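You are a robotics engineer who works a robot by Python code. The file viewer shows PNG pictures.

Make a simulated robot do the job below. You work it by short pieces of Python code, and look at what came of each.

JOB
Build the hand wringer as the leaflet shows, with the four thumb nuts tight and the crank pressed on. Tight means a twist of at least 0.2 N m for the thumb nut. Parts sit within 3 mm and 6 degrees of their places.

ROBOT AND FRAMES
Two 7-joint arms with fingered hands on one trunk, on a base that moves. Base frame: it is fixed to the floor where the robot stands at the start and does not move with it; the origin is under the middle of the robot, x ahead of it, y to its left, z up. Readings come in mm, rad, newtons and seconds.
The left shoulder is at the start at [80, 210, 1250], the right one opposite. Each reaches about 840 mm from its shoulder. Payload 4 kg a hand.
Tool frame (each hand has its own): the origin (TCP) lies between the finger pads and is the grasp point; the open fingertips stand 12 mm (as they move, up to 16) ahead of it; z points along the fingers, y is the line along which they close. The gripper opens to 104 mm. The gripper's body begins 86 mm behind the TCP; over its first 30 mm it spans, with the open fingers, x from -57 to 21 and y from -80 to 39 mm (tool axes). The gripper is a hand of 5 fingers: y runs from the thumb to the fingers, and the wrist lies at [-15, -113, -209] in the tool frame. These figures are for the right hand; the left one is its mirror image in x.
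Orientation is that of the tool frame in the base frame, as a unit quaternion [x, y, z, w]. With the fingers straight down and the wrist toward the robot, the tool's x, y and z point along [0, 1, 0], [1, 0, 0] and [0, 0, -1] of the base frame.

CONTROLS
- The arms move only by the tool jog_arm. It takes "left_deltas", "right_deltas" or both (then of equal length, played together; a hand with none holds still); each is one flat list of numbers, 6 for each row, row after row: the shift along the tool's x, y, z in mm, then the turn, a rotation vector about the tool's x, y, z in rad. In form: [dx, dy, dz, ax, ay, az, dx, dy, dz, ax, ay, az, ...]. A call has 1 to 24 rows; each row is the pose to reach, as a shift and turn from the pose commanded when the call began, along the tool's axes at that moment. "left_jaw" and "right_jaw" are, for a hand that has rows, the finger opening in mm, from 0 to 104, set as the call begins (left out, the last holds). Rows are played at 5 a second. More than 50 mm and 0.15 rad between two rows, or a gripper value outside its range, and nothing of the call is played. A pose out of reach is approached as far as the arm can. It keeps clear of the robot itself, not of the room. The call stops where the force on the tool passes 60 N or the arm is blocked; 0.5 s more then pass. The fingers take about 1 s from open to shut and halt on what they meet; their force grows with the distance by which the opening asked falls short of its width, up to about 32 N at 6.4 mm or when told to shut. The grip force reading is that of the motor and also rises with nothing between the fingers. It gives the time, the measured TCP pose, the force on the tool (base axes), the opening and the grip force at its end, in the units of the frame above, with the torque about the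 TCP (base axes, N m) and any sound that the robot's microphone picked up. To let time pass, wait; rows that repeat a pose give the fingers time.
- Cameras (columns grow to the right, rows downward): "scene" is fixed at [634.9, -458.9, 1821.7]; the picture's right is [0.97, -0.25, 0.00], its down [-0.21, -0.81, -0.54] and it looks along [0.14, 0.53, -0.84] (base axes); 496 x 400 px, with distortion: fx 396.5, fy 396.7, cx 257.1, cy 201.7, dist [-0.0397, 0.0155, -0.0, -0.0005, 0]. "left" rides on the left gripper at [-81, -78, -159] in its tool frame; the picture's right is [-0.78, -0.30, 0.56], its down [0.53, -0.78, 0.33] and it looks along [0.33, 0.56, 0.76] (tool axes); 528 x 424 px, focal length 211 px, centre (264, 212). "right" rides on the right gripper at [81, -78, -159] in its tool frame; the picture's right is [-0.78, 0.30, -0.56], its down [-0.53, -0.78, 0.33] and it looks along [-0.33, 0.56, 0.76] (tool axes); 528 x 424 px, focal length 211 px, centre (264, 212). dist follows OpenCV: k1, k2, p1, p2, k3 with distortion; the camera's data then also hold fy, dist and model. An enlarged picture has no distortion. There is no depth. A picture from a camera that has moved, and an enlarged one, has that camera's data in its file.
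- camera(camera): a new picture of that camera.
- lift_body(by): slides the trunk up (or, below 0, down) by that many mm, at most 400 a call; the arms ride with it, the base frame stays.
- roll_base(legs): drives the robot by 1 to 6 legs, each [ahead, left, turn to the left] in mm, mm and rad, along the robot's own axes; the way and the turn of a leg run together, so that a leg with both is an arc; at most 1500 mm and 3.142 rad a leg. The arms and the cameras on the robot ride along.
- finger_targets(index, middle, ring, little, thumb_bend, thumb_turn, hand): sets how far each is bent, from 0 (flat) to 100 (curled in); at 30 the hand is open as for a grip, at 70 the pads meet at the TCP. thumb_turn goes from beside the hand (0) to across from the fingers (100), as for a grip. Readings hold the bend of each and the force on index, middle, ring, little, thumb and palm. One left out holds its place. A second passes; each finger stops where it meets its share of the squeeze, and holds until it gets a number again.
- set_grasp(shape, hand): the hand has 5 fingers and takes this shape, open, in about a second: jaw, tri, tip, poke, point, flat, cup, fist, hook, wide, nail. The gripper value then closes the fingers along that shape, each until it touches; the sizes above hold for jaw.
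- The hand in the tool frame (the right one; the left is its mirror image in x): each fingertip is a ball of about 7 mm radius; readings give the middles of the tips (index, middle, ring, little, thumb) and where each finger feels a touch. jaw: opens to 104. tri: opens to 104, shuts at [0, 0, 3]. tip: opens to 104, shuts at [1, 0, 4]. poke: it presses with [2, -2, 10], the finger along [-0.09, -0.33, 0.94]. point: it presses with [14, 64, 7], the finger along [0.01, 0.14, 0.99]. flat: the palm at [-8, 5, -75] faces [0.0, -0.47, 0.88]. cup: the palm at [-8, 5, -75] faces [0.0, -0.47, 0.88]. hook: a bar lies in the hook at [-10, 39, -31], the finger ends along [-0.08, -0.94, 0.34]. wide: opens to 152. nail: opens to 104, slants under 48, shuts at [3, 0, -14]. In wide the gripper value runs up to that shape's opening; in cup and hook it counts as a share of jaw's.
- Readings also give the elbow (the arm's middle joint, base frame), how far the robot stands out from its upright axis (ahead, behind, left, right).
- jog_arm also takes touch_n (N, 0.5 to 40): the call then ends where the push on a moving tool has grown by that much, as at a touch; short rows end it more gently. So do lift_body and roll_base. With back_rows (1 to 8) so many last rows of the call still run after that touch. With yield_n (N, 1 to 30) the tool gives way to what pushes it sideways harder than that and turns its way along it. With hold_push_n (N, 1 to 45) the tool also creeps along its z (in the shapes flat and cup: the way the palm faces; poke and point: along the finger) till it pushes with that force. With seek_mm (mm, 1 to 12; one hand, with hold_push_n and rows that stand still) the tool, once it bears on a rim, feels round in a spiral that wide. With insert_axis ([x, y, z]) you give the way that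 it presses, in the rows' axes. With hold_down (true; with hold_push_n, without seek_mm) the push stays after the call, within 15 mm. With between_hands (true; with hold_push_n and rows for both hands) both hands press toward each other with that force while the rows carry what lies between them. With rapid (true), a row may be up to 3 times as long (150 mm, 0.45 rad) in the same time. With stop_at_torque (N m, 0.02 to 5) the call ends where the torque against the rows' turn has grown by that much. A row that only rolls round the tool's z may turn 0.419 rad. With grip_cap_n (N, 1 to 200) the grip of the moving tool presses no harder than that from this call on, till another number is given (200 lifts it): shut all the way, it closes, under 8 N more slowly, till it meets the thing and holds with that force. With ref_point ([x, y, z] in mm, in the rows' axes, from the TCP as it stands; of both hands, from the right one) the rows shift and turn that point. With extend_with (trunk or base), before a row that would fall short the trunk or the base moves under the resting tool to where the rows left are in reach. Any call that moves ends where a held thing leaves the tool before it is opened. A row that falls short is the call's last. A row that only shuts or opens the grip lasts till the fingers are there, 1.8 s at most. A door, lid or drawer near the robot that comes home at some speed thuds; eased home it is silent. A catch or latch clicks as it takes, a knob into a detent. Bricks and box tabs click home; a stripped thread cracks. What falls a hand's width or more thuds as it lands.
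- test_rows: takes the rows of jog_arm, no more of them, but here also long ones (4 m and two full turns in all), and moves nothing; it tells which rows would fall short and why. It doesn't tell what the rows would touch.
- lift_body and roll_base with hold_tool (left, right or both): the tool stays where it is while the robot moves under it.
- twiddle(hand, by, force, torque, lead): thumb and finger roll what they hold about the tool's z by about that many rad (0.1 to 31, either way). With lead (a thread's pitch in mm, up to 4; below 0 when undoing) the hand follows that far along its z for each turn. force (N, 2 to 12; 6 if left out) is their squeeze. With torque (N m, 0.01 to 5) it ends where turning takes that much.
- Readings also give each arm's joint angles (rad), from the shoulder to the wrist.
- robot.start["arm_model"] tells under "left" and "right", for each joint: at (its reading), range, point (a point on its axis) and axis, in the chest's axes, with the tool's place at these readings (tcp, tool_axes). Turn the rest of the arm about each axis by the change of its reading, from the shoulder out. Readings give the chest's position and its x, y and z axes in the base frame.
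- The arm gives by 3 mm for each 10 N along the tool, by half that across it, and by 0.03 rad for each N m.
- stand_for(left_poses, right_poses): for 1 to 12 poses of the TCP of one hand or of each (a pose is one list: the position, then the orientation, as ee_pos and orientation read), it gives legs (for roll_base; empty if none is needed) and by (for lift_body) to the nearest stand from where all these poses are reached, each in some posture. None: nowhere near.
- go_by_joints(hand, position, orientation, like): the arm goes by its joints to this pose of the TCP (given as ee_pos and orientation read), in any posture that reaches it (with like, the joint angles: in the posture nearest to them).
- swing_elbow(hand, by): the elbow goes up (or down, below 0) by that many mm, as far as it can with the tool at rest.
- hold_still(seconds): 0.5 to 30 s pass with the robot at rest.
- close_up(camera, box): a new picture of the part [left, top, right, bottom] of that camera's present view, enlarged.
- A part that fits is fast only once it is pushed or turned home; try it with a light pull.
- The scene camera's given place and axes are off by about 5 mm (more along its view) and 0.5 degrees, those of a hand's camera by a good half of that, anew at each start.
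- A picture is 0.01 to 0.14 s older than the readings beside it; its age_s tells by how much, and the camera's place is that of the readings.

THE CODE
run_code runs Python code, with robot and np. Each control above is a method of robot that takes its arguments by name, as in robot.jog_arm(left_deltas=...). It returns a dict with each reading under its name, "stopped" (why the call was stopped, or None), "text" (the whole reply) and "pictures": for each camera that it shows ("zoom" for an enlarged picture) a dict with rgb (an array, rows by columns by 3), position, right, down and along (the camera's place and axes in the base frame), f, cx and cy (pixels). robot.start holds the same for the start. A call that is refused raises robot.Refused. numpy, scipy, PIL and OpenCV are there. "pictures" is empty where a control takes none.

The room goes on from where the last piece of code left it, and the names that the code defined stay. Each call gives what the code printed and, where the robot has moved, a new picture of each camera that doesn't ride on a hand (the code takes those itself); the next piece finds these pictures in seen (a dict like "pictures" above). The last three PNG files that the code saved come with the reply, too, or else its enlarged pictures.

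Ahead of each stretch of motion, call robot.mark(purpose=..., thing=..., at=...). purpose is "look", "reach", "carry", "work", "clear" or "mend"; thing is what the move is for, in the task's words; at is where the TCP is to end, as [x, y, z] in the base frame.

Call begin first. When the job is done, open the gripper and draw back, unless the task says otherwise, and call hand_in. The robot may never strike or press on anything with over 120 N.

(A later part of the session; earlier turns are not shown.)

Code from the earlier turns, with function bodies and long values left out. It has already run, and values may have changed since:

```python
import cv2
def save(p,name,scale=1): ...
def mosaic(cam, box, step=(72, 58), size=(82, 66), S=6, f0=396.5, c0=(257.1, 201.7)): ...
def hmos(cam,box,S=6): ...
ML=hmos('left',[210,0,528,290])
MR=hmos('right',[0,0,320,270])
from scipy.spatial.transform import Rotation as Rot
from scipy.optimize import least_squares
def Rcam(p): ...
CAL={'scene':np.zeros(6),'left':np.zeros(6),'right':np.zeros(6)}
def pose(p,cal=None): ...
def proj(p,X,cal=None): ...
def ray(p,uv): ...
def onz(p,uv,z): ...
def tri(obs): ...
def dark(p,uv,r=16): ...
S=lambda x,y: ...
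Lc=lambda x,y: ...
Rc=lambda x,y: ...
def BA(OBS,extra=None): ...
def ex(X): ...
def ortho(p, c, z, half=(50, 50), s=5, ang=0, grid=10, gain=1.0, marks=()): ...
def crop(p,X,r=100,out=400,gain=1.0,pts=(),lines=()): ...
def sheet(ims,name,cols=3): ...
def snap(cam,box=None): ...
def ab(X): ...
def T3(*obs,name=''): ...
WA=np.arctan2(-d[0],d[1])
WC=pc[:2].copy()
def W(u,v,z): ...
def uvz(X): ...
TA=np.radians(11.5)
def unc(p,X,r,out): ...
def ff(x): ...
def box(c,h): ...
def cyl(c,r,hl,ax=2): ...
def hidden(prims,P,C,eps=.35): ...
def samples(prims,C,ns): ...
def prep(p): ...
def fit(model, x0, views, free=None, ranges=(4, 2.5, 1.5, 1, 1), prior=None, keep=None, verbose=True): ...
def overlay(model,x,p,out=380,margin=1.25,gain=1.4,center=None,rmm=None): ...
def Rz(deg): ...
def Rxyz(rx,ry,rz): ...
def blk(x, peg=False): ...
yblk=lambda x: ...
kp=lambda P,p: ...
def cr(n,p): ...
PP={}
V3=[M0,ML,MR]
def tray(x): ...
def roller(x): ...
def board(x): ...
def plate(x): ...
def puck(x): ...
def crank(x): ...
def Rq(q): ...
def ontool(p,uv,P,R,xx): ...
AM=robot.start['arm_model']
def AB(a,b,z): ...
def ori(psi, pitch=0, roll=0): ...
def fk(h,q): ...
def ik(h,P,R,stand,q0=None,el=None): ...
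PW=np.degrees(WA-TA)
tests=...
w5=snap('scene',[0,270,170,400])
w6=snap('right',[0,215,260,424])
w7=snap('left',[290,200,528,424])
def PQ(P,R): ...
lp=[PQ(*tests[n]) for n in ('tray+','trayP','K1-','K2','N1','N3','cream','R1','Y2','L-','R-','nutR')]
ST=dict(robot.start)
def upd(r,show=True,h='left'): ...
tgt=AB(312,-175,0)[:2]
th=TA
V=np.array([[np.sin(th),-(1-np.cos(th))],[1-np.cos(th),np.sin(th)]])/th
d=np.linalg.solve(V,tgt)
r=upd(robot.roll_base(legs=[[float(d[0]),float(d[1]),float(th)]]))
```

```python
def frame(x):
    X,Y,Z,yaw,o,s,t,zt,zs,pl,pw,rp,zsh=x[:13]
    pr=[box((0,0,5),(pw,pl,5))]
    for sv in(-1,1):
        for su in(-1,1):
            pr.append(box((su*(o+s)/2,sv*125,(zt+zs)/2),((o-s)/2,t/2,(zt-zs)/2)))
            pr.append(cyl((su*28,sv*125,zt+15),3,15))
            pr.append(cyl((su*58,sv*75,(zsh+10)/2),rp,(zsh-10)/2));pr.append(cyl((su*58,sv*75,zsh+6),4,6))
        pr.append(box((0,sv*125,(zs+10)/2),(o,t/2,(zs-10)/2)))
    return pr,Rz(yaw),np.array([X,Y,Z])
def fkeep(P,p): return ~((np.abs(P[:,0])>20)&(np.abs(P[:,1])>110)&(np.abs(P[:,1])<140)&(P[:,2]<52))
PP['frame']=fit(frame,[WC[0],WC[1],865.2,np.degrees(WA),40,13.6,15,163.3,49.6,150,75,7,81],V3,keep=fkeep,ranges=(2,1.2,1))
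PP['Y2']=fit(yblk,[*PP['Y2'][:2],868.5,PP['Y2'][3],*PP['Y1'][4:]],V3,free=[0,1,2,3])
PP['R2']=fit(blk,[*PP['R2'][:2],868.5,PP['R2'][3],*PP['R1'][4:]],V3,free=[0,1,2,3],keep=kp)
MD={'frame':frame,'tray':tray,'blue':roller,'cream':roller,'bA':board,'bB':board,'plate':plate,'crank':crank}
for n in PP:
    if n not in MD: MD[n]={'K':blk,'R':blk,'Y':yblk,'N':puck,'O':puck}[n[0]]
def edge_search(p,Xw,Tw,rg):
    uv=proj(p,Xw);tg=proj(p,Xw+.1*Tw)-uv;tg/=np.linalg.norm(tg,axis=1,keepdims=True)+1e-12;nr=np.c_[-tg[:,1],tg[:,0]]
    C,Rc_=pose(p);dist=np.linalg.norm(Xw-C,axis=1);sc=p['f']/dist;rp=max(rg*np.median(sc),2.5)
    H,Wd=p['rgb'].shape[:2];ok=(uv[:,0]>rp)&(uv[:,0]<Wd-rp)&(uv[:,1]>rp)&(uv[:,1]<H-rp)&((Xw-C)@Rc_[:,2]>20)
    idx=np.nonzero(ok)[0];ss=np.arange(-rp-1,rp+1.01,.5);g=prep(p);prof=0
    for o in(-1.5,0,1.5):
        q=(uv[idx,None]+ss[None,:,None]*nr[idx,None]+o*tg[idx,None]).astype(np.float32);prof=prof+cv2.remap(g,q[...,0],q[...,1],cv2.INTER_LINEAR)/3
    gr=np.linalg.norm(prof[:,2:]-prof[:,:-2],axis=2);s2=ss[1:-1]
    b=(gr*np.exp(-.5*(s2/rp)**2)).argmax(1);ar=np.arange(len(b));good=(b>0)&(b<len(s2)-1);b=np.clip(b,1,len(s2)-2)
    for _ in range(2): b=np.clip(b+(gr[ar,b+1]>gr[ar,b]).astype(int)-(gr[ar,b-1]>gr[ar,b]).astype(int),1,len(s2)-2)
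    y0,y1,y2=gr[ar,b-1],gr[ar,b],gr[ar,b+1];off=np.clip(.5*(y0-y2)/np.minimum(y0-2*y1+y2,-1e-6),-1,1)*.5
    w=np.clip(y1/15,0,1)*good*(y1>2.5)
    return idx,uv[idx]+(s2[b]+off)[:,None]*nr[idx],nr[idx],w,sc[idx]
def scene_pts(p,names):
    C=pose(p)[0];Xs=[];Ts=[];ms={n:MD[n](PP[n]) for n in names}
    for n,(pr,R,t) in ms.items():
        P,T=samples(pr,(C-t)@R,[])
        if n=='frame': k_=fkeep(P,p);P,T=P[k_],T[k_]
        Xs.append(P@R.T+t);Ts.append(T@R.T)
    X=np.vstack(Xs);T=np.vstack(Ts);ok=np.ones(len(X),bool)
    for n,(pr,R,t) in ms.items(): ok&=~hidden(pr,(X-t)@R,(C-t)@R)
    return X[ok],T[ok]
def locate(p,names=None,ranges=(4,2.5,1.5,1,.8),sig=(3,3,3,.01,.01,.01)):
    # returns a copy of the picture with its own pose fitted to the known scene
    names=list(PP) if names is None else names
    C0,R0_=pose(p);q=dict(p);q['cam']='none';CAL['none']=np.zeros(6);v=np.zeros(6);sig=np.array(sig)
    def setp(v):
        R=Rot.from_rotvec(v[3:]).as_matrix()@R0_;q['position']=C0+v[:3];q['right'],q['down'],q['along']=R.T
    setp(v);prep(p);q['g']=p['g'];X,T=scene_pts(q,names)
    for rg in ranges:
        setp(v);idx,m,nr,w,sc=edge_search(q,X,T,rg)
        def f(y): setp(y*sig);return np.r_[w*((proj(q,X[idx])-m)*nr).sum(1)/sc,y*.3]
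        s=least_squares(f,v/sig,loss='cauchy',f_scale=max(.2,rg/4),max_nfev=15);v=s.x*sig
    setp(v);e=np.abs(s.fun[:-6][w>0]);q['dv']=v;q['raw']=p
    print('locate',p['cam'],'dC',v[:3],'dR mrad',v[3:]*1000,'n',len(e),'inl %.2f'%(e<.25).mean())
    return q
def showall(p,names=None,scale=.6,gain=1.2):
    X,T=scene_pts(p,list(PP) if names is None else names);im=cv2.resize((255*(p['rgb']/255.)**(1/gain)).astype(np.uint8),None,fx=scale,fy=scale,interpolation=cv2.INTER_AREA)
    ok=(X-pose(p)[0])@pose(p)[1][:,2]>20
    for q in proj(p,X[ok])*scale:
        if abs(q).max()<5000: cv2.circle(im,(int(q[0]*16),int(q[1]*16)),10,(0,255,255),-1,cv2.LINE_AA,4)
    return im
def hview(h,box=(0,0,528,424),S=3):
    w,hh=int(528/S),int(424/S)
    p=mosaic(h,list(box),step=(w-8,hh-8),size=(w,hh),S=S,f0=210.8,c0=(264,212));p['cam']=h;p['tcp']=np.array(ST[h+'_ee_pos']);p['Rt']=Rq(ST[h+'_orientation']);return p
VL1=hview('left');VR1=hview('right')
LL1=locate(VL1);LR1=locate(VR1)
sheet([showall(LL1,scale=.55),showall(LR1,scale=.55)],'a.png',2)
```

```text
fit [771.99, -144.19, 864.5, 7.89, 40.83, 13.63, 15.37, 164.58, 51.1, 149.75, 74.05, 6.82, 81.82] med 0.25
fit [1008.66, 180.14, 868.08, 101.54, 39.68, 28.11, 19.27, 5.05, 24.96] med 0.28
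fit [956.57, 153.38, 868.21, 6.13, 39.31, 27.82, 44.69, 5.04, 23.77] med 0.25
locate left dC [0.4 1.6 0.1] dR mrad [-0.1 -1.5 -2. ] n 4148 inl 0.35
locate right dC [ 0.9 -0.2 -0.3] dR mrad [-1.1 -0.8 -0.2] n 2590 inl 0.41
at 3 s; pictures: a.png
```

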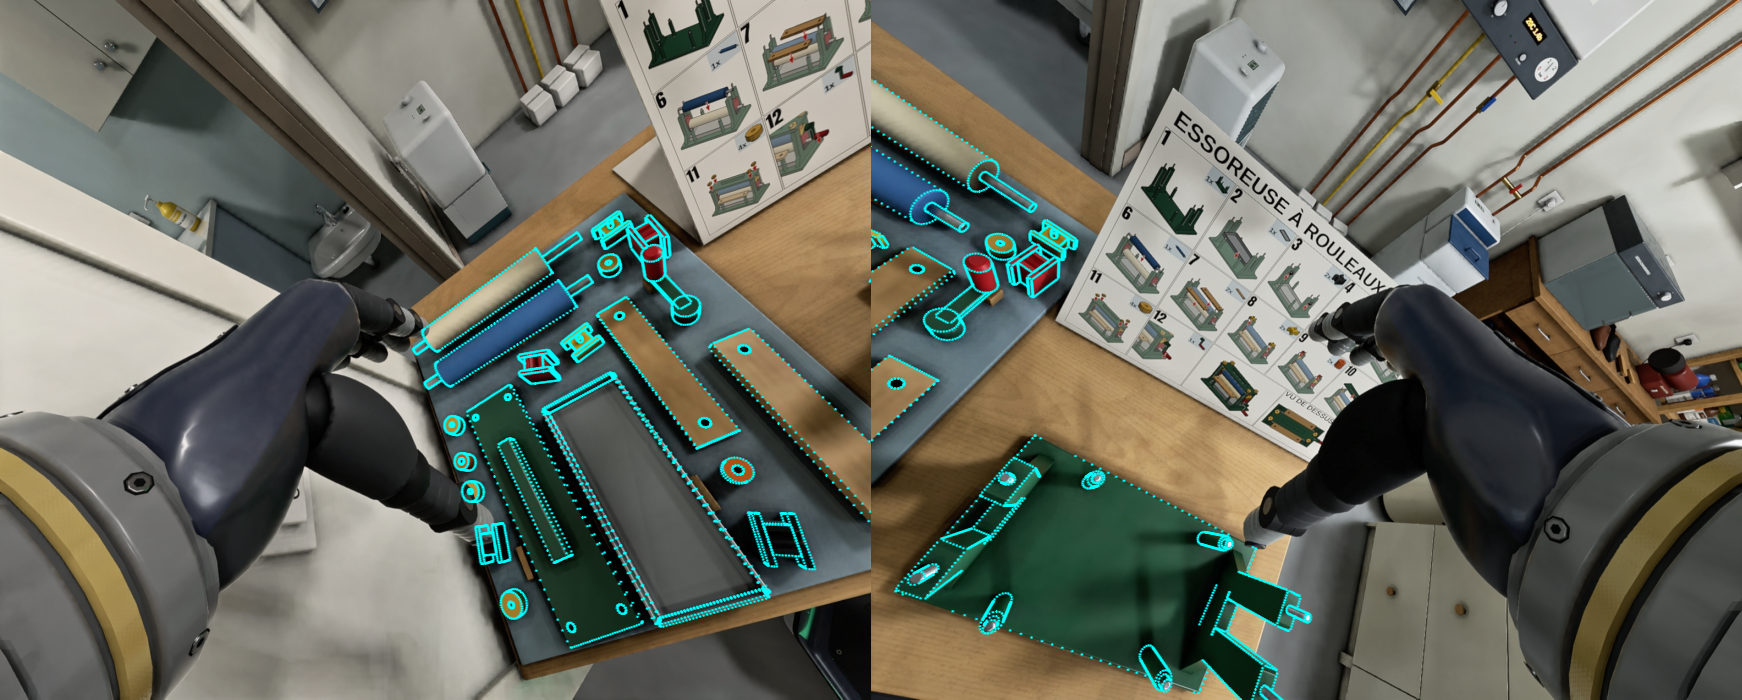

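```python
from scipy.spatial.transform import Slerp
def cur(h='left'): return np.array(ST[h+'_ee_pos'],float),Rq(ST[h+'_orientation'])
def dense(wps,blend=40):
    # wps: [(P,R[,blend])...] including the start; corners rounded
    Ps=[np.array(w[0],float) for w in wps];sl=Slerp(np.arange(len(wps)),Rot.from_matrix([w[1] for w in wps]))
    ev=lambda t:np.array([np.interp(t,np.arange(len(Ps)),[p[i] for p in Ps]) for i in range(3)]).T
    P=[];T=[];t0=0
    for i in range(1,len(wps)):
        if i==len(wps)-1:
            t=np.linspace(t0,i,60);P.append(ev(t));T.append(t);break
        b=wps[i][2] if len(wps[i])>2 else blend
        f0=min(.5 if i>1 else .9,b/max(np.linalg.norm(Ps[i]-Ps[i-1]),1e-6));f1=min(.5 if i<len(wps)-2 else .9,b/max(np.linalg.norm(Ps[i+1]-Ps[i]),1e-6))
        t=np.linspace(t0,i-f0,60);P.append(ev(t));T.append(t)
        s=np.linspace(0,1,30);A,B=ev(np.array([i-f0,i+f1]))
        P.append(np.outer((1-s)**2,A)+np.outer(2*s*(1-s),Ps[i])+np.outer(s**2,B));T.append((1-s)**2*(i-f0)+2*s*(1-s)*i+s**2*(i+f1));t0=i+f1
    P=np.vstack(P);T=np.clip(np.concatenate(T),0,len(wps)-1);return P,T,sl
def timed(wps,v=45,w=.135,n=None,ease=(1,1),blend=40):
    P,T,sl=dense(wps,blend);Rr=sl(T)
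    ds=np.maximum(np.linalg.norm(np.diff(P,axis=0),axis=1)/v,(Rr[:-1].inv()*Rr[1:]).magnitude()/w)+1e-9;s=np.r_[0,np.cumsum(ds)];Ls=s[-1]
    def prof(n):
        u=np.ones(n)
        for j,f in enumerate((.35,.7)):
            if ease[0] and j<n: u[j]=min(u[j],f)
        for j,f in enumerate((.25,.55,.85)):
            if ease[1] and j<n: u[-1-j]=min(u[-1-j],f)
        return u
    if n is None:
        n=1
        while prof(n).sum()<Ls: n+=1
    u=np.cumsum(prof(n));u=u/u[-1]*Ls
    return [(np.array([np.interp(x,s,P[:,i]) for i in range(3)]),sl(np.interp(x,s,T)).as_matrix()) for x in u]
def rows(poses,P0,R0_):
    return [float(x) for P,R in poses for x in np.r_[R0_.T@(P-P0),Rot.from_matrix(R0_.T@R).as_rotvec()]]
def test(wps,h='left',**kw):
    P0,R0_=cur(h);ps=timed([(P0,R0_)]+wps,**kw)
    if len(ps)>24: ps=timed([(P0,R0_)]+wps,n=24,**kw);print('(long)')
    r=robot.test_rows(**{h+'_deltas':rows(ps,P0,R0_)});print(len(ps),'rows:',r['text'])
def go(wps,h='left',jaw=None,v=45,w=.135,ease=(1,1),blend=40,hold=0,**kw):
    P0,R0_=cur(h);ps=timed([(P0,R0_)]+wps,v=v,w=w,ease=ease,blend=blend);ps+= [ps[-1]]*hold
    while ps:
        m=len(ps) if len(ps)<=24 else (len(ps)+1)//2 if len(ps)<=48 else 24
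        a={h+'_deltas':rows(ps[:m],*cur(h))}
        if jaw is not None: a[h+'_jaw']=float(jaw)
        r=upd(robot.jog_arm(**a,**kw),h=h);ps=ps[m:]
        if r['stopped']: break
    P,R=cur(h);print('   err',P-wps[-1][0],'mrad',Rot.from_matrix(R@wps[-1][1].T).as_rotvec()*1000)
    return r
def mark(p,t,P): robot.mark(purpose=p,thing=t,at=[round(float(x),1) for x in P])
PARK=(AB(666,-635,1025),ori(45,30))
rw=[(AB(720,-560,1170),ori(30,20),80),PARK]
lw=[(AB(745,135,1020),ori(80),60),(AB(738.5,129.3,930),ori(89.6))]
test(rw,'right');test(lw)
for uv in((1345-871,660),(1362-871,530)): print('cabinet',ab(onz(LR1,np.array(uv)/.55,0)))
```

```text
13 rows: right hand would fall short: row 7, 8, 9, 10, 11, 12, 13 (row 7: the arm would meet the robot's body; short by 5.0 mm and 0.017 rad; another posture of the arm reaches the last pose; with extend_with the robot looks for a place from which the rows are in reach)
right fingertips at the last pose, as now bent (base frame): [[803.0, -445.0, 1051.0], [818.0, -453.0, 1051.0], [831.0, -464.0, 1054.0], [837.0, -482.0, 1070.0], [751.0, -533.0, 993.0]]
15 rows: every row is in reach
left fingertips at the last pose, as now bent (base frame): [[692.0, 331.0, 928.0], [676.0, 328.0, 927.0], [659.0, 326.0, 931.0], [644.0, 320.0, 950.0], [709.0, 215.0, 929.0]]
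cabinet [  615.9 -1426.9     0. ]
cabinet [ 1080.3 -1386.7     0. ]
at 3 s; pictures: scene
```

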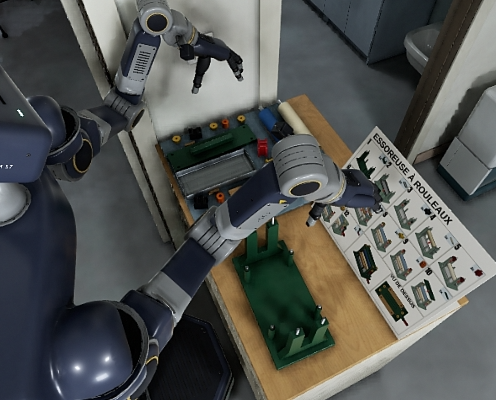

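```python
def test(wps,h='left',**kw):
    P0,R0_=cur(h);ps=timed([(P0,R0_)]+wps,**kw)
    if len(ps)>24: ps=timed([(P0,R0_)]+wps,n=24,**kw);print('(long)')
    r=robot.test_rows(**{h+'_deltas':rows(ps,P0,R0_)});print(len(ps),'rows:',r['text'].split('\n')[0]);return r
for rw in ([(AB(850,-520,1150),ori(15,30),80),(AB(760,-680,1060),ori(40,30),60),PARK],
           [(AB(860,-480,1130),ori(10,35),80),(AB(760,-680,1040),ori(40,35),60),PARK],
           [(AB(850,-520,1150),ori(25,30,-20),80),(AB(760,-700,1060),ori(45,30),60),PARK],
           [(AB(800,-540,1140),ori(15,35),80),(AB(700,-660,1025),ori(45,30))]):
    r=test(rw,'right')
print(r.keys())
```

```text
15 rows: every row is in reach
15 rows: every row is in reach
15 rows: every row is in reach
13 rows: every row is in reach
dict_keys(['stopped', 'text', 'every row is in reach', 'right fingertips at the last pose, as now bent (base frame)', 'pictures'])
at 3 s; pictures: scene
```

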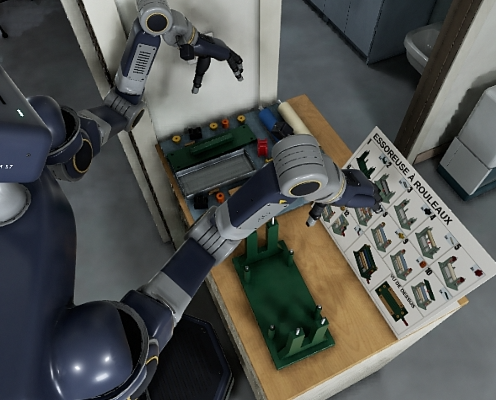

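```python
PARK=(AB(690,-655,1025),ori(45,30))
rw=[(AB(810,-550,1155),ori(15,35),80),PARK]
def both(lw,rw,run=True,**kw):
    L0=cur('left');R0_=cur('right');n=max(len(timed([L0]+lw)),len(timed([R0_]+rw)))
    a=dict(left_deltas=rows(timed([L0]+lw,n=n),*L0),right_deltas=rows(timed([R0_]+rw,n=n),*R0_))
    t=robot.test_rows(**a)['text'];print(n,[l for l in t.split('\n') if 'fingertips' not in l])
    if run and 'fall short' not in t: return upd(robot.jog_arm(**a,**kw))
mark('reach','drip tray',lw[-1][0])
r=both(lw,rw)
print(cur()[0]-lw[-1][0],cur('right')[0]-PARK[0],ab(np.array(ST['right_elbow'])),ST['chest position'])
VL2=hview('left');VR2=hview('right')
LL2=locate(VL2);LR2=locate(VR2)
sheet([showall(LL2,scale=.55),showall(LR2,scale=.55)],'a.png',2)
```

```text
15 ['every row is in reach']
t 5.6 stop stopped in row 10 (left hand): the arm was blocked; the commanded pose is now the measured one | ab [ 753.5  146.  1059.8] uvz [  -3.   442.  1059.8] F [-0.7, -0.8, 0.0] w 103.7 ff [0.1, 0.1, 0.1, 0.0, 0.1, 0.0] el [ 520.  298. 1182.]
  > left joints allow a turn about the tool's z of: [3.84, -0.698]
  > right joints allow a turn about the tool's z of: [4.014, -2.967]
  > the left forearm leant on something, up to 19 N
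  > stops so far: 1
  > stopped in row 10 (left hand): the arm was blocked; the commanded pose is now the measured one
[ 11.4  19.4 129.8] [ 82.  120.9 111.5] [ 613.8 -403.6 1048.5] [342.8, -109.9, 1251.1]
locate left dC [1.1 0.4 0.3] dR mrad [ 2.  -2.3 -0.4] n 3107 inl 0.46
locate right dC [ 0.8  0.4 -2.5] dR mrad [ 0.3 -2.3  0.8] n 518 inl 0.39
at 6 s; pictures: scene, a.png
```

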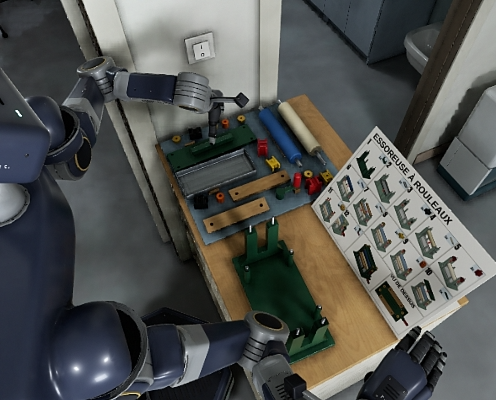

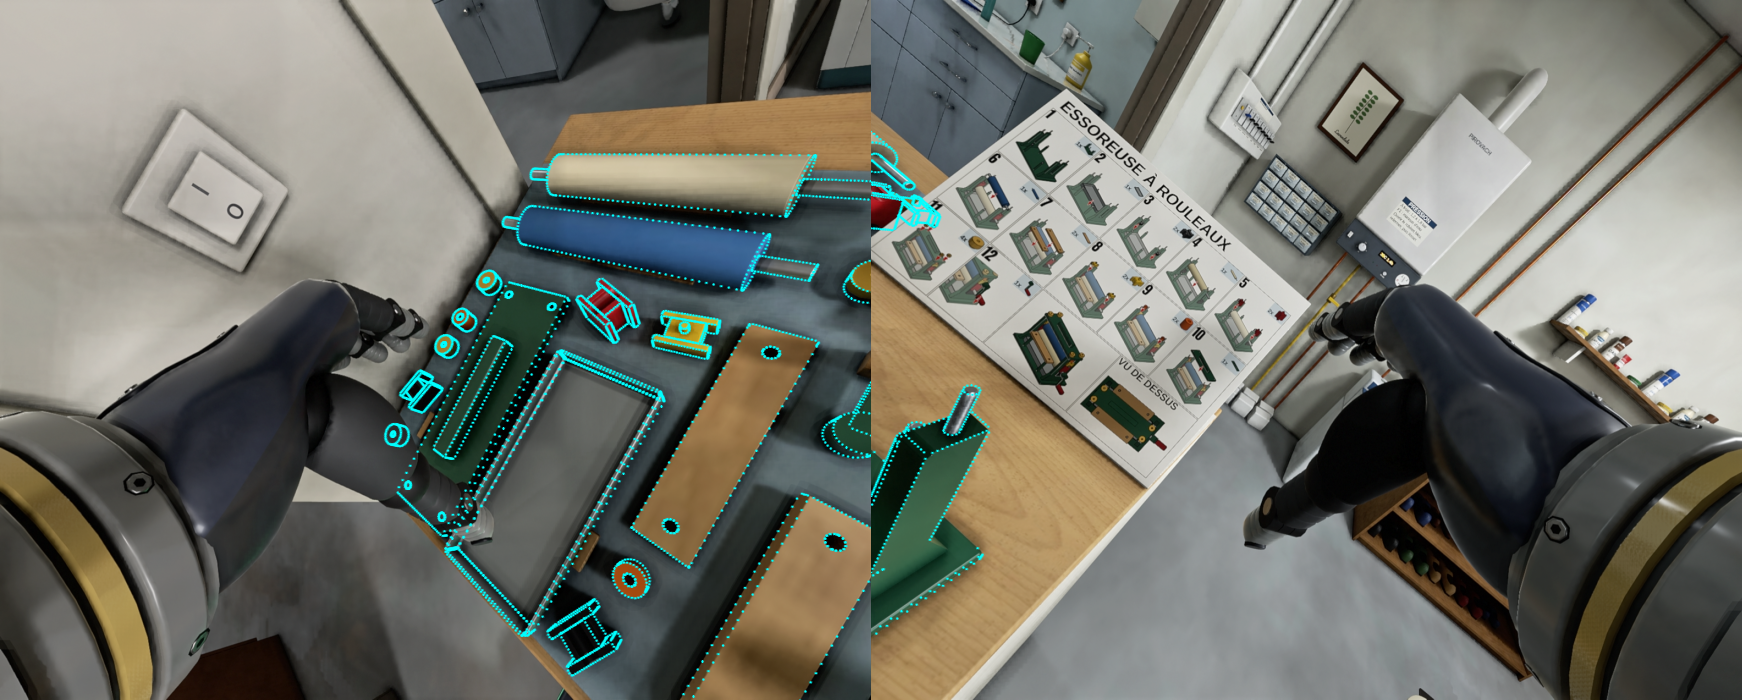

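```python
np.set_printoptions(precision=2)
print(ST['left_joint angles'],ST['right_joint angles'])
def chest():
    R=np.array(ST['chest axes']).T;u,s,vt=np.linalg.svd(R);return np.array(ST['chest position'],float),u@vt
def fkw(h,q,dz=0):
    o,Rb=chest();o=o+[0,0,dz];p,r,pts,axs=fk(h,q);return Rb@p+o,Rb@r,pts@Rb.T+o,axs@Rb.T
for h in('left','right'):
    p,r,pts,_=fkw(h,ST[h+'_joint angles']);print(h,p-cur(h)[0],ab(pts[[1,3,5]]))
def track(h,q,poses,wts=np.ones(7),null=None,dz=0):
    q=np.array(q,float);rg=np.array(AM[h]['range']);out=[]
    for P,R in poses:
        for it in range(8):
            p,r,pts,axs=fkw(h,q,dz);e=np.r_[(P-p)/300,Rot.from_matrix(R@r.T).as_rotvec()]
            J=np.vstack([np.cross(axs,p-pts).T/300,axs.T]);w=wts.copy().astype(float)
            for _ in range(3):
                Wi=np.diag(1/w);Jp=Wi@J.T@np.linalg.inv(J@Wi@J.T+1e-4*np.eye(6));dq=Jp@e
                if null is not None and it<2: dq=dq+(np.eye(7)-Jp@J)@null(q)
                bad=((q+dq>rg[:,1])&(dq>0))|((q+dq<rg[:,0])&(dq<0))
                if not bad.any(): break
                w[bad]=1e4
            q=q+dq*min(1,.4/np.abs(dq).max())
        out.append(q.copy())
    return np.array(out)
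L0=(VL1['tcp'],VL1['Rt']);R0s=(VR1['tcp'],VR1['Rt'])
for h,s0,wp,q0 in(('left',L0,lw,[0.948,1.152,-0.499,1.815,0.906,-2.016,0.19]),('right',R0s,rw,[-0.661,1.264,0.504,1.674,-0.761,-2.018,-0.312])):
    ps=timed([s0]+wp,n=15);j=int(np.argmin([np.linalg.norm(p-cur(h)[0]) for p,_ in ps]))
    Q=track(h,q0,ps[:j]+[cur(h)]);print(h,j,Q[-1],ab(fkw(h,Q[-1])[2][3]))
# the family of postures at the present poses
def family(h,P,R,q0,dz=0,step=.12,n=30):
    rg=np.array(AM[h]['range']);out=[]
    for sg in(1,-1):
        q=np.array(q0,float);prev=None;lst=[]
        for i in range(n):
            for it in range(5):
                p,r,pts,axs=fkw(h,q,dz);e=np.r_[(P-p)/300,Rot.from_matrix(R@r.T).as_rotvec()];J=np.vstack([np.cross(axs,p-pts).T/300,axs.T]);d=np.linalg.pinv(J,1e-3)@e;q=q+d*min(1,.4/np.abs(d).max())
            lst.append((q.copy(),ab(fkw(h,q,dz)[2][3]),np.minimum(q-rg[:,0],rg[:,1]-q).min()))
            v=np.linalg.svd(J)[2][-1]
            v=v*(sg*np.sign(v[2]) if prev is None else np.sign(v@prev));prev=v;q=q+v*step
        out=lst[::-1] if sg==1 else out+lst[1:]
    return out
for h in('left','right'):
    for q,el,mg in family(h,*cur(h),ST[h+'_joint angles'],step=.3,n=11): print(h,q,np.round(el),round(mg,2))
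```

```text
[1.056, 1.356, -1.347, 2.011, 0.789, -2.016, 1.67] [0.162, 0.873, 0.937, 1.89, 0.578, -2.018, -0.963]
left [-2.63 -2.15  2.87] [[ 391.28   32.05 1251.49]
 [ 518.94  295.69 1183.59]
 [ 677.2    55.73 1271.6 ]]
right [-2.66 -2.48  2.56] [[ 390.13 -387.96 1251.03]
 [ 612.23 -408.26 1049.36]
 [ 594.27 -633.07 1248.24]]
left 8 [ 1.06  1.35 -1.35  2.    0.78 -2.01  1.66] [ 518.9   295.32 1182.11]
right 8 [ 0.23  0.79  0.81  1.89  0.67 -1.95 -0.88] [ 592.43 -421.28 1031.08]
left [-0.07  0.64  0.19  2.   -0.7  -2.06  0.38] [ 555.   16. 1000.] -0.05
left [ 0.09  0.63 -0.    2.   -0.59 -2.12  0.47] [552.  47. 998.] -0.11
left [ 0.26  0.64 -0.2   2.   -0.48 -2.17  0.57] [ 549.   77. 1000.] -0.16
left [ 0.41  0.67 -0.38  2.   -0.35 -2.21  0.68] [ 546.  107. 1005.] -0.2
left [ 0.55  0.72 -0.56  2.   -0.21 -2.24  0.8 ] [ 543.  138. 1014.] -0.23
left [ 0.68  0.78 -0.72  2.   -0.06 -2.25  0.94] [ 540.  168. 1028.] -0.24
left [ 0.79  0.86 -0.87  2.    0.11 -2.25  1.09] [ 536.  198. 1047.] -0.24
left [ 0.88  0.96 -1.    2.    0.28 -2.22  1.24] [ 532.  227. 1071.] -0.22
left [ 0.95  1.07 -1.13  2.    0.45 -2.18  1.39] [ 527.  254. 1101.] -0.17
left [ 1.01  1.21 -1.24  2.    0.62 -2.1   1.53] [ 523.  278. 1139.] -0.1
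left [ 1.06  1.35 -1.35  2.    0.78 -2.    1.66] [ 519.  295. 1183.] 0.0
left [ 1.08  1.51 -1.46  2.    0.93 -1.88  1.78] [ 515.  305. 1233.] 0.13
left [ 1.09  1.68 -1.57  2.    1.06 -1.74  1.87] [ 512.  305. 1286.] 0.27
left [ 1.08  1.86 -1.69  2.    1.18 -1.58  1.95] [ 509.  294. 1339.] 0.3
left [ 1.05  2.03 -1.81  2.    1.29 -1.41  2.01] [ 508.  272. 1390.] 0.13
left [ 0.99  2.19 -1.96  2.    1.39 -1.25  2.05] [ 508.  241. 1433.] -0.03
left [ 0.89  2.33 -2.12  2.    1.49 -1.09  2.07] [ 509.  206. 1467.] -0.17
left [ 0.77  2.45 -2.3   2.    1.57 -0.95  2.08] [ 511.  169. 1491.] -0.28
left [ 0.62  2.53 -2.49  2.    1.66 -0.83  2.07] [ 513.  134. 1507.] -0.37
left [ 0.46  2.59 -2.7   2.    1.74 -0.72  2.05] [ 516.  103. 1516.] -0.42
left [ 0.29  2.62 -2.9   2.    1.82 -0.63  2.02] [ 518.   74. 1521.] -0.45
right [ 0.13  2.22  2.18  1.89 -1.06 -1.62 -2.32] [ 622. -403. 1442.] -0.06
right [ 0.04  2.09  2.02  1.89 -0.94 -1.74 -2.24] [ 647. -381. 1408.] 0.07
right [-0.02  1.94  1.88  1.89 -0.8  -1.86 -2.13] [ 667. -364. 1367.] 0.15
right [-0.06  1.79  1.75  1.89 -0.65 -1.96 -2.01] [ 680. -351. 1321.] 0.04
right [-0.08  1.65  1.64  1.89 -0.48 -2.04 -1.87] [ 687. -345. 1275.] -0.04
right [-0.08  1.5   1.54  1.89 -0.3  -2.1  -1.72] [ 687. -344. 1230.] -0.09
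right [-0.07  1.36  1.43  1.89 -0.12 -2.13 -1.56] [ 681. -348. 1187.] -0.12
right [-0.04  1.23  1.33  1.89  0.07 -2.13 -1.4 ] [ 670. -357. 1147.] -0.12
right [-0.    1.1   1.21  1.89  0.25 -2.11 -1.24] [ 655. -369. 1109.] -0.1
right [ 0.06  0.98  1.08  1.89  0.42 -2.07 -1.1 ] [ 635. -386. 1076.] -0.06
right [ 0.15  0.87  0.93  1.89  0.57 -2.   -0.97] [ 611. -406. 1048.] 0.0
right [ 0.27  0.77  0.76  1.89  0.71 -1.93 -0.85] [ 585. -427. 1026.] 0.08
right [ 0.41  0.7   0.57  1.89  0.82 -1.85 -0.76] [ 560. -449. 1010.] 0.16
right [ 0.56  0.65  0.37  1.89  0.92 -1.76 -0.69] [ 534. -470. 1000.] 0.24
right [ 0.73  0.62  0.16  1.89  1.   -1.68 -0.63] [ 510. -491.  995.] 0.33
right [ 0.9   0.61 -0.05  1.89  1.07 -1.59 -0.58] [ 487. -511.  994.] 0.41
right [ 1.07  0.63 -0.26  1.89  1.15 -1.5  -0.54] [ 463. -532.  997.] 0.5
right [ 1.24  0.67 -0.47  1.89  1.22 -1.4  -0.5 ] [ 438. -553. 1004.] 0.6
right [ 1.39  0.73 -0.67  1.89  1.3  -1.29 -0.46] [ 412. -576. 1017.] 0.48
right [ 1.53  0.82 -0.87  1.89  1.38 -1.16 -0.43] [ 384. -600. 1037.] 0.34
right [ 1.63  0.94 -1.04  1.89  1.48 -1.02 -0.4 ] [ 357. -623. 1066.] 0.23
at 6 s; pictures: none, as the robot has not moved
```

```python
def dbox(P,lo,hi): return np.linalg.norm(np.maximum(np.maximum(np.array(lo)-P,P-np.array(hi)),0),axis=-1)
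def UV(P):
    d=P[...,:2]-WC;return np.stack([d[...,0]*np.cos(WA)+d[...,1]*np.sin(WA),-d[...,0]*np.sin(WA)+d[...,1]*np.cos(WA),P[...,2]],-1)
def obst(P):
    A=ab(P);U=UV(P);o={}
    o['wall']=np.minimum(dbox(A,(548,355,0),(1090,900,3000)),dbox(A,(766,337,1110),(843,400,1192)))
    o['table']=np.minimum(dbox(A,(603,-505,0),(1160,340,866)),dbox(A,(615,-70,0),(1070,335,912)))
    Ua=U.copy();Ua[...,1]=np.abs(U[...,1])
    o['frame']=np.minimum(dbox(Ua,(-40,117,0),(40,133,1058)),dbox(U,(-78,-95,0),(78,95,958)))
    t=np.clip(((A[...,0]-937)*.536+(A[...,2]-865)*.844),0,310);db=np.maximum(np.maximum(A[...,1]+85,-508-A[...,1]),0)
    o['leaflet']=np.sqrt((A[...,0]-937-.536*t)**2+(A[...,2]-865-.844*t)**2+db**2)
    return o
def links(h,q,dz=0):
    p,r,pts,axs=fkw(h,q,dz);p=p+[2.6,2.3,-2.7];m=-1 if h=='left' else 1
    seg=lambda a,b,n:a+np.linspace(0,1,n)[:,None]*(b-a)
    hb=p+r@[-15*m,-45,-118]
    return {'upper':(seg(pts[1],pts[3],6),55),'elbow':(pts[3][None],66),'fore':(seg(pts[3],pts[5],8),48),'wrist':(seg(pts[5],hb,4)[:3],52),'cam':((p+r@[81*m,-78,-159])[None],28)}
def clear(h,Q,dz=0,lim=45):
    w={}
    for j,q in enumerate(Q):
        for ln,(P,rad) in links(h,q,dz).items():
            for on,d in obst(P).items():
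                v=d.min()-rad
                if v<w.get((ln,on),(1e9,))[0]: w[(ln,on)]=(v,j)
    rg=np.array(AM[h]['range']);mg=np.minimum(Q-rg[:,0],rg[:,1]-Q)
    print(' ',h,'clear:',{'%s/%s'%k_:(int(v),j) for k_,(v,j) in w.items() if v<lim},'mg %.2f(j%d,row %d) end %.2f'%(mg.min(),mg.min(0).argmin()+1,mg.min(1).argmin(),mg[-1].min()),'el',np.round(ab(fkw(h,Q[-1],dz)[2][3])))
    return min(v for v,j in w.values())
def sim(wps,h='left',q=None,start=None,dz=0,**kw):
    q=ST[h+'_joint angles'] if q is None else q
    if start is None: start=cur(h) if q is ST[h+'_joint angles'] else fkw(h,q,dz)[:2]
    ps=timed([start]+wps,**kw);Q=track(h,q,ps,dz=dz);e=max(np.linalg.norm(fkw(h,qq,dz)[0]-p[0]) for qq,p in zip(Q,ps))
    c=clear(h,Q,dz)
    if e>2: print('   SHORT',e)
    return Q
def simj(h,q0,q1,dz=0):
    Q=np.array(q0)+np.linspace(0,1,11)[:,None]*(np.array(q1)-q0);clear(h,Q,dz);print('   tcp',[tuple(np.round(ab(fkw(h,q,dz)[0])).astype(int).tolist()) for q in Q[::2]]);return Q
Q=sim([PARK],'right')
Q=sim([(AB(720,-680,1060),ori(40,35),60),PARK],'right')
PG=(AB(738.5,129.3,945),ori(89.6))
Q=sim([PG]);print(Q[-1])
for q,el,mg in family('left',*PG,Q[-1],step=.35,n=11):
    if mg>0: print(q,np.round(el),round(mg,2))
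print('trunk +100')
for q,el,mg in family('left',*PG,Q[-1],dz=100,step=.35,n=11):
    if mg>0: print(q,np.round(el),round(mg,2))
```

```text
right clear: {'upper/frame': (24, 0), 'elbow/frame': (13, 0), 'fore/frame': (31, 0)} mg -0.01(j6,row 0) end 0.00 el [ 434. -569. 1015.]
  right clear: {'upper/frame': (22, 0), 'elbow/frame': (11, 0), 'fore/frame': (29, 0)} mg -0.01(j6,row 0) end 0.01 el [ 433. -570. 1016.]
  left clear: {'upper/wall': (12, 1), 'elbow/wall': (1, 1), 'fore/wall': (19, 1)} mg -0.01(j6,row 0) end 0.00 el [ 559.  268. 1170.]
[ 0.89  1.29 -1.71  1.78  0.85 -2.01  2.42]
[ 0.89  1.29 -1.71  1.78  0.85 -2.01  2.42] [ 559.  268. 1170.] 0.0
[ 0.85  1.46 -1.85  1.78  1.04 -1.86  2.53] [ 575.  268. 1225.] 0.15
[ 0.78  1.64 -2.    1.78  1.21 -1.69  2.61] [ 591.  255. 1280.] 0.32
[ 0.69  1.8  -2.17  1.78  1.36 -1.51  2.67] [ 605.  229. 1331.] 0.34
[ 0.57  1.94 -2.35  1.78  1.5  -1.33  2.69] [ 615.  192. 1373.] 0.22
[ 0.43  2.05 -2.55  1.78  1.64 -1.16  2.69] [ 622.  148. 1405.] 0.02
trunk +100
[-0.21  0.23  0.2   1.61 -0.71 -1.79  1.41] [ 439.   18. 1055.] 0.22
[ 0.    0.23 -0.06  1.61 -0.65 -1.82  1.45] [ 440.   34. 1055.] 0.19
[ 0.22  0.24 -0.32  1.61 -0.59 -1.85  1.49] [ 441.   50. 1055.] 0.16
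[ 0.43  0.26 -0.58  1.61 -0.52 -1.88  1.54] [ 443.   68. 1057.] 0.13
[ 0.63  0.31 -0.84  1.61 -0.43 -1.91  1.61] [ 447.   91. 1062.] 0.09
[ 0.79  0.39 -1.08  1.61 -0.31 -1.95  1.71] [ 453.  119. 1070.] 0.06
[ 0.9   0.5  -1.3   1.61 -0.14 -1.97  1.83] [ 464.  153. 1086.] 0.03
[ 0.94  0.64 -1.47  1.61  0.06 -1.98  1.99] [ 480.  188. 1111.] 0.03
[ 0.95  0.8  -1.63  1.61  0.27 -1.95  2.16] [ 501.  219. 1143.] 0.05
[ 0.92  0.96 -1.77  1.61  0.48 -1.89  2.32] [ 526.  241. 1183.] 0.11
[ 0.87  1.12 -1.9   1.61  0.69 -1.8   2.46] [ 554.  253. 1228.] 0.21
[ 0.8   1.29 -2.05  1.61  0.88 -1.67  2.59] [ 582.  252. 1277.] 0.33
[ 0.7   1.44 -2.2   1.61  1.06 -1.52  2.69] [ 610.  236. 1325.] 0.31
[ 0.58  1.58 -2.37  1.61  1.22 -1.36  2.77] [ 635.  208. 1368.] 0.2
[ 0.44  1.69 -2.55  1.61  1.38 -1.19  2.82] [ 654.  168. 1404.] 0.02
at 6 s; pictures: none, as the robot has not moved
```

```python
fam=family('left',*PG,Q[-1],step=.35,n=22)
for q,el,mg in fam:
    if mg>0 and el[2]<1150: print(q,np.round(el),round(mg,2))
cand=[f for f in fam if f[2]>0 and f[1][2]<1150]
for f in cand[::2]: simj('left',ST['left_joint angles'],f[0])
PARK=(AB(690,-665,975),ori(45,30))
Q=sim([PARK],'right');test([PARK],'right')
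```

```text
[-0.99  1.06  1.53  1.78 -1.55 -1.27  0.86] [ 517. -197. 1103.] 0.74
[-0.96  0.87  1.36  1.78 -1.4  -1.46  0.88] [ 505. -166. 1055.] 0.55
[-0.89  0.71  1.17  1.78 -1.27 -1.62  0.92] [ 496. -126. 1018.] 0.38
[-0.77  0.58  0.96  1.78 -1.14 -1.76  0.97] [490. -87. 994.] 0.24
[-0.61  0.49  0.72  1.78 -1.02 -1.87  1.03] [488. -51. 979.] 0.14
[-0.42  0.43  0.47  1.78 -0.92 -1.95  1.09] [487. -20. 971.] 0.05
  left clear: {'upper/wall': (11, 0), 'elbow/wall': (0, 0), 'fore/wall': (18, 0)} mg -0.01(j6,row 0) end 0.74 el [ 517. -197. 1103.]
   tcp [(751, 144, 1063), (870, 56, 1269), (880, 84, 1404), (888, 166, 1344), (864, 173, 1138), (739, 129, 945)]
  left clear: {'upper/wall': (11, 0), 'elbow/wall': (0, 0), 'fore/wall': (18, 0)} mg -0.01(j6,row 0) end 0.38 el [ 496. -126. 1018.]
   tcp [(751, 144, 1063), (858, 54, 1205), (889, 47, 1287), (898, 84, 1234), (857, 107, 1084), (738, 129, 945)]
  left clear: {'upper/wall': (11, 0), 'elbow/wall': (0, 0), 'elbow/table': (44, 8), 'fore/wall': (18, 0)} mg -0.01(j6,row 0) end 0.14 el [488. -51. 979.]
   tcp [(751, 144, 1063), (840, 66, 1154), (875, 45, 1197), (878, 60, 1152), (836, 87, 1045), (739, 129, 945)]
  right clear: {'upper/frame': (21, 0), 'elbow/frame': (10, 0), 'fore/frame': (28, 0)} mg -0.01(j6,row 0) end -0.00 el [ 442. -557. 1008.]
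8 rows: every row is in reach
at 6 s; pictures: scene
```

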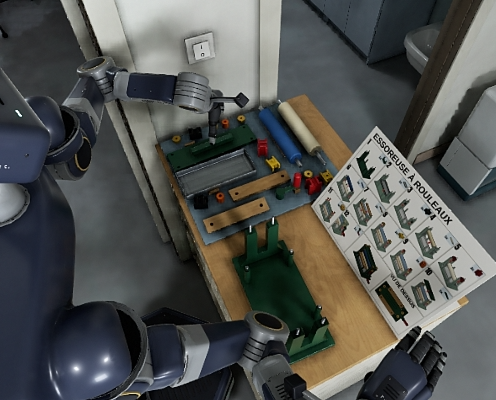

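```python
q=np.array(ST['left_joint angles']);P0,R0c=fkw('left',q)[:2]
for dz in range(15,136,15):
    q=track('left',q,[(P0,R0c)],dz=dz)[-1];print(dz,q,np.round(ab(fkw('left',q,dz)[2][3])))
for q_,el,mg in family('left',P0,R0c,q,dz=120,step=.35,n=14):
    if el[2]<1300: print(q_,np.round(el),round(mg,2))
print('small shift first')
Q=sim([(AB(752,110,1000),ori(50))])
Q=sim([(AB(745,125,1000),ori(45,5))])
```

```text
15 [ 1.07  1.33 -1.39  2.01  0.75 -1.99  1.68] [ 515.  296. 1191.]
30 [ 1.08  1.3  -1.44  2.01  0.72 -1.96  1.69] [ 511.  295. 1199.]
45 [ 1.09  1.27 -1.48  2.01  0.68 -1.93  1.7 ] [ 507.  295. 1207.]
60 [ 1.1   1.25 -1.53  2.    0.64 -1.89  1.71] [ 503.  294. 1216.]
75 [ 1.11  1.22 -1.57  1.99  0.6  -1.86  1.73] [ 499.  293. 1224.]
90 [ 1.12  1.2  -1.62  1.98  0.57 -1.83  1.74] [ 496.  292. 1233.]
105 [ 1.13  1.17 -1.66  1.97  0.53 -1.8   1.75] [ 493.  291. 1242.]
120 [ 1.14  1.15 -1.7   1.95  0.5  -1.77  1.76] [ 490.  290. 1252.]
135 [ 1.14  1.13 -1.74  1.93  0.47 -1.73  1.78] [ 487.  288. 1261.]
[-0.84  0.5   1.14  1.95 -0.81 -1.51  0.4 ] [ 469.  -81. 1104.] 0.49
[-0.68  0.39  0.91  1.95 -0.72 -1.6   0.49] [ 460.  -44. 1089.] 0.4
[-0.48  0.32  0.66  1.95 -0.65 -1.66  0.56] [ 455.  -15. 1082.] 0.34
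[-0.27  0.28  0.41  1.95 -0.59 -1.71  0.63] [ 452.    7. 1078.] 0.3
[-0.05  0.26  0.15  1.95 -0.54 -1.74  0.68] [ 450.   27. 1077.] 0.27
[ 0.18  0.26 -0.11  1.95 -0.49 -1.77  0.73] [ 449.   45. 1077.] 0.24
[ 0.4   0.28 -0.36  1.95 -0.44 -1.8   0.78] [ 448.   64. 1078.] 0.21
[ 0.62  0.31 -0.62  1.95 -0.38 -1.82  0.85] [ 447.   86. 1081.] 0.18
[ 0.82  0.37 -0.87  1.95 -0.29 -1.85  0.94] [ 447.  113. 1087.] 0.15
[ 0.98  0.47 -1.09  1.95 -0.18 -1.88  1.06] [ 448.  147. 1100.] 0.13
[ 1.09  0.61 -1.29  1.95 -0.03 -1.9   1.21] [ 453.  188. 1122.] 0.11
[ 1.14  0.77 -1.45  1.95  0.15 -1.89  1.39] [ 461.  229. 1156.] 0.12
[ 1.15  0.96 -1.58  1.95  0.33 -1.84  1.58] [ 473.  264. 1199.] 0.16
[ 1.14  1.15 -1.7   1.95  0.5  -1.77  1.76] [ 489.  290. 1252.] 0.24
small shift first
  left clear: {'upper/wall': (12, 0), 'elbow/wall': (1, 0), 'fore/wall': (19, 0)} mg 0.03(j6,row 0) end 0.14 el [ 517.  287. 1155.]
  left clear: {'upper/wall': (12, 0), 'elbow/wall': (1, 0), 'fore/wall': (19, 0)} mg 0.04(j6,row 0) end 0.23 el [ 492.  300. 1160.]
at 6 s; pictures: none, as the robot has not moved
```

```python
mark('mend','left elbow off the door frame',cur()[0])
r=upd(robot.lift_body(by=120,hold_tool='left'))
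print(ST['left_joint angles'],ST['chest position'])
r=upd(robot.swing_elbow(hand='left',by=-165))
print(ST['left_joint angles'],ab(cur('right')[0]),ab(np.array(ST['right_elbow'])))
PARK=(AB(690,-655,1030),ori(45,30));PG=(AB(738.5,129.3,930),ori(89.6))
Q=sim([PG]);Q=sim([PARK],'right')
```

```text
t 8.0 stop None | ab [ 753.24  146.06 1060.2 ] uvz [  -3.26  442.04 1060.2 ] F [0.2, 0.4, 0.5] w 103.7 ff [0.0, 0.0, 0.1, 0.0, 0.0, 0.0] el [ 491.  295. 1250.]
  > stops so far: 1
[1.134, 1.162, -1.702, 1.953, 0.511, -1.768, 1.768] [343.9, -109.6, 1368.0]
t 9.8 stop None | ab [ 754.37  143.59 1060.3 ] uvz [  -1.97  439.64 1060.3 ] F [0.2, 0.0, 0.3] w 103.7 ff [0.0, 0.1, 0.0, 0.0, 0.0, 0.0] el [ 449.  126. 1092.]
  > stops so far: 1
[0.873, 0.4, -0.942, 1.951, -0.255, -1.866, 0.974] [ 796.22 -553.55 1256.6 ] [ 613.01 -406.78 1167.8 ]
  left clear: {} mg 0.16(j6,row 0) end 0.19 el [ 437.   90. 1080.]
  right clear: {} mg -0.01(j6,row 0) end -0.00 el [ 459. -528. 1112.]
at 10 s; pictures: scene
```

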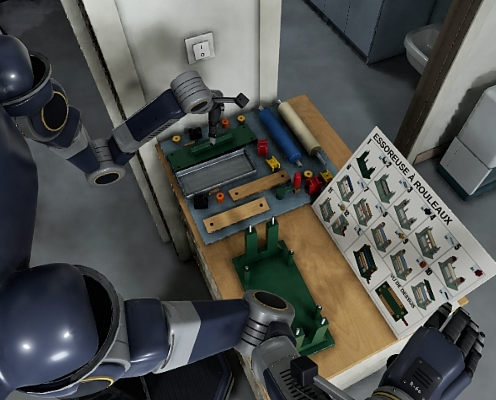

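```python
mark('reach','drip tray',PG[0])
r=both([(AB(741,131,985),ori(85),40),PG],[(AB(720,-640,1120),ori(40,30),60),PARK])
print(cur()[0]-PG[0],cur('right')[0]-PARK[0],ab(np.array(ST['right_elbow'])),ST['chest position'],ST['left_joint angles'])
VL3=hview('left');VR3=hview('right')
LL3=locate(VL3);LR3=locate(VR3)
sheet([showall(LL3,scale=.55),showall(LR3,scale=.55)],'a.png',2)
```

```text
9 ['every row is in reach']
t 12.6 stop None | ab [736.66 131.78 930.7 ] uvz [-18.88 426.72 930.7 ] F [0.6, 0.6, 0.1] w 103.7 ff [0.0, 0.1, 0.0, 0.1, 0.1, 0.0] el [ 433.   89. 1078.]
  > left joints allow a turn about the tool's z of: [4.887, -0.349]
  > right joints allow a turn about the tool's z of: [2.967, -1.571]
  > stops so far: 1
[-2.3   2.06  0.7 ] [ 0.17 -1.61  0.6 ] [ 439.47 -534.96 1110.9 ] [343.9, -111.7, 1369.0] [0.703, 0.267, -0.915, 1.557, -0.438, -1.822, 1.663]
locate left dC [2.48 0.37 1.06] dR mrad [ 2.11 -1.67 -2.53] n 2336 inl 0.51
locate right dC [-0.96 -1.49 -1.86] dR mrad [ 3.09 -2.04 -3.72] n 2977 inl 0.21
at 13 s; pictures: scene, a.png
```

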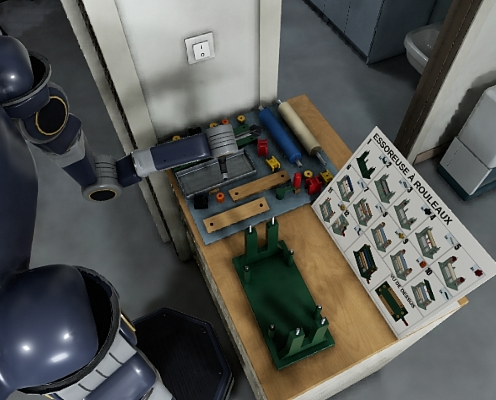

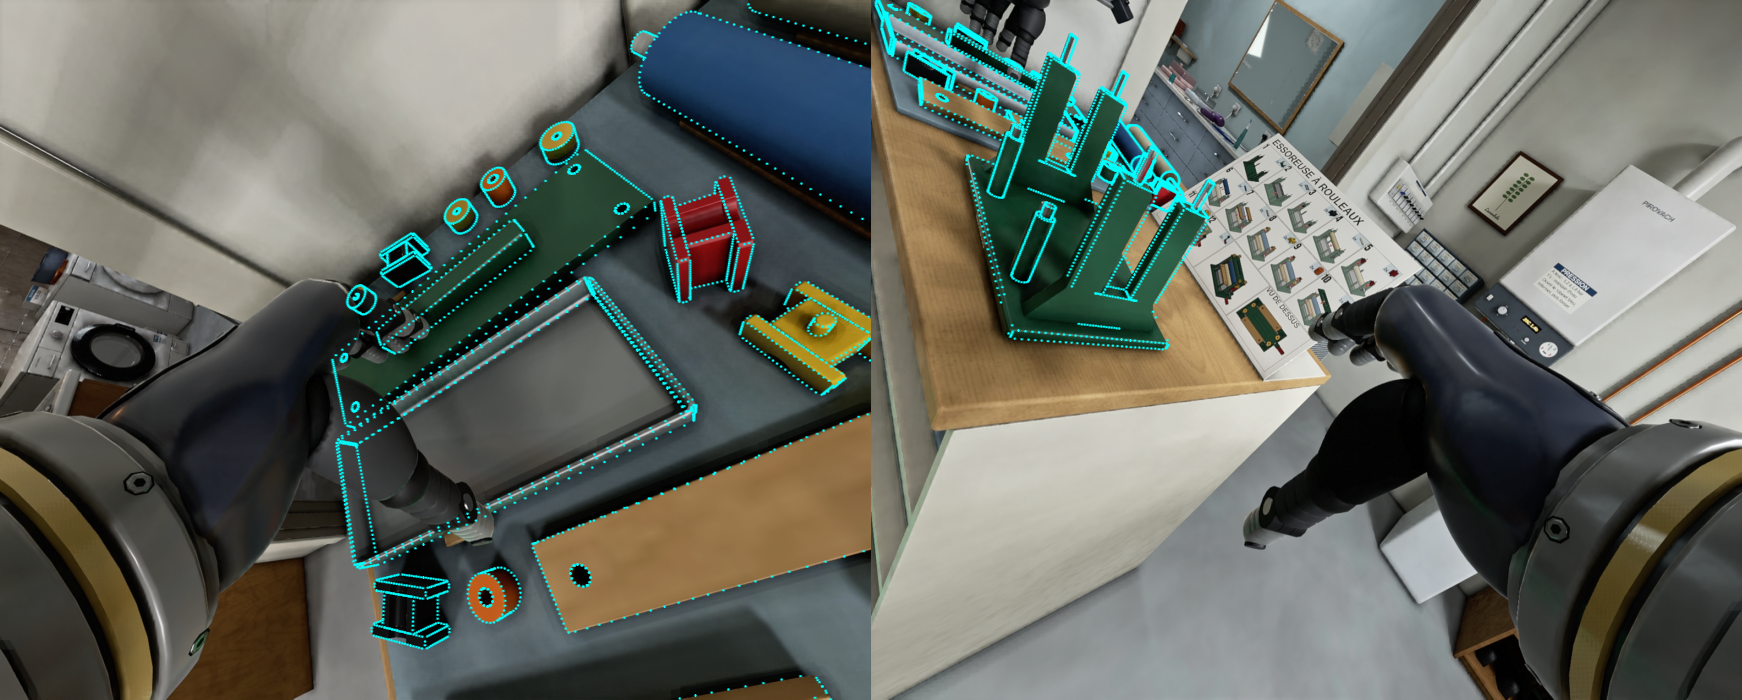

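```python
def corr(p,names=None,rg=.8):
    X,T=scene_pts(p,list(PP) if names is None else names);idx,m,nr,w,sc=edge_search(p,X,T,rg);return X[idx],m,nr,w,sc
def info(q,names=None):
    X,m,nr,w,sc=corr(q,names);r0=((proj(q,X)-m)*nr).sum(1)/sc;w=w/(1+(r0/.25)**2);C,R=pose(q);J=[]
    for i in range(6):
        d=np.zeros(6);d[i]=.1 if i<3 else 1e-4;t=dict(q);t['position']=C+d[:3];t['right'],t['down'],t['along']=(Rot.from_rotvec(d[3:]).as_matrix()@R).T
        J.append((((proj(t,X)-m)*nr).sum(1)/sc-r0)/d[i]*w)
    J=np.array(J).T;return np.linalg.inv(J.T@J/(.3**2)*(40/ max((w**2).sum(),40))+np.diag(1/np.array([5,5,5,.02,.02,.02])**2))
LV=[]
def addview(q,names=None): LV.append(dict(h=q['raw']['cam'],C=pose(q)[0],R=pose(q)[1],Cr=np.array(q['raw']['position']),Rr=Rcam(q['raw']),cov=info(q,names),tcp=q['raw'].get('tcp')))
ML['tcp']=np.array(robot.start['left_ee_pos']);MR['tcp']=np.array(robot.start['right_ee_pos'])
for q in (locate(ML),locate(MR),LL1,LR1,LL2,LR2,LL3,LR3): addview(q)
XO=np.array([780,100,900.])
def handeye():
    sg=np.r_[[3,3,3,.004,.004,.004],[2,2,3,.004,.004,.004],[2,2,3,.004,.004,.004]]
    def parts_(y):
        y=y*sg;out=[]
        for v in LV:
            x=y[6:12] if v['h']=='left' else y[12:18];Rt=Rot.from_rotvec(y[3:6]).as_matrix()
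            C=v['Cr']+v['Rr']@x[:3];R=v['Rr']@Rot.from_rotvec(x[3:]).as_matrix()
            C=XO+Rt@(C-XO)+y[:3];R=Rt@R     # robot frame -> model frame
            out.append(np.r_[v['C']-C,Rot.from_matrix(v['R']@R.T).as_rotvec()])
        return out
    Lw=[np.linalg.inv(np.linalg.cholesky(v['cov']+np.diag([.35,.35,.35,.0012,.0012,.0012])**2)) for v in LV]
    s=least_squares(lambda y:np.concatenate([y]+[l@r for l,r in zip(Lw,parts_(y))]),np.zeros(18));y=s.x*sg;sd=np.sqrt(np.diag(np.linalg.inv(s.jac.T@s.jac)))*sg
    for i,n in enumerate(('world','left','right')): print(n,y[6*i:6*i+3],y[6*i+3:6*i+6]*1000,'sd',sd[6*i:6*i+3],'' if i==0 else ('was',CAL[n][:3],CAL[n][3:]*1000))
    for v,r in zip(LV,parts_(s.x)): print(v['h'][0],'at tcp',r[:3]+np.cross(r[3:],v['tcp']-v['C']),r[3:]*1000)
    return y
y=handeye()
```

```text
locate left dC [-0.06  0.75  0.1 ] dR mrad [-1.13  0.21 -0.7 ] n 4447 inl 0.57
locate right dC [-0.21  0.01 -0.63] dR mrad [ 0.25 -0.93  0.08] n 3980 inl 0.59
world [ 1.51  1.64 -1.16] [ 1.54  0.18 -0.82] sd [0.33 0.33 0.73] 
left [ 1.61  1.6  -1.15] [1.93 1.23 1.92] sd [0.48 0.43 0.65] ('was', array([1.93, 1.22, 0.6 ]), array([ 0.59, -0.09,  2.8 ]))
right [ 1.36 -2.17 -1.52] [ 3.14  2.91 -1.51] sd [0.61 0.5  0.57] ('was', array([ 0.8 , -3.44, -0.2 ]), array([ 2.21,  0.83, -0.45]))
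l at tcp [-0.77 -0.48 -0.56] [-0.76  0.66  0.63]
r at tcp [-0.18 -0.39 -0.32] [0.64 0.38 0.26]
l at tcp [ 0.01  0.83 -0.33] [ 0.16 -0.7  -0.64]
r at tcp [ 0.65 -0.32  0.16] [-1.    0.88  0.  ]
l at tcp [-0.33  0.42 -0.02] [ 0.54 -0.42  0.97]
r at tcp [ 0.88  0.98 -0.46] [-0.26 -0.19  2.15]
l at tcp [0.57 0.21 0.63] [-0.42 -0.1  -1.19]
r at tcp [-1.35 -1.24  0.4 ] [ 1.43  0.26 -2.48]
at 13 s; pictures: none, as the robot has not moved
```

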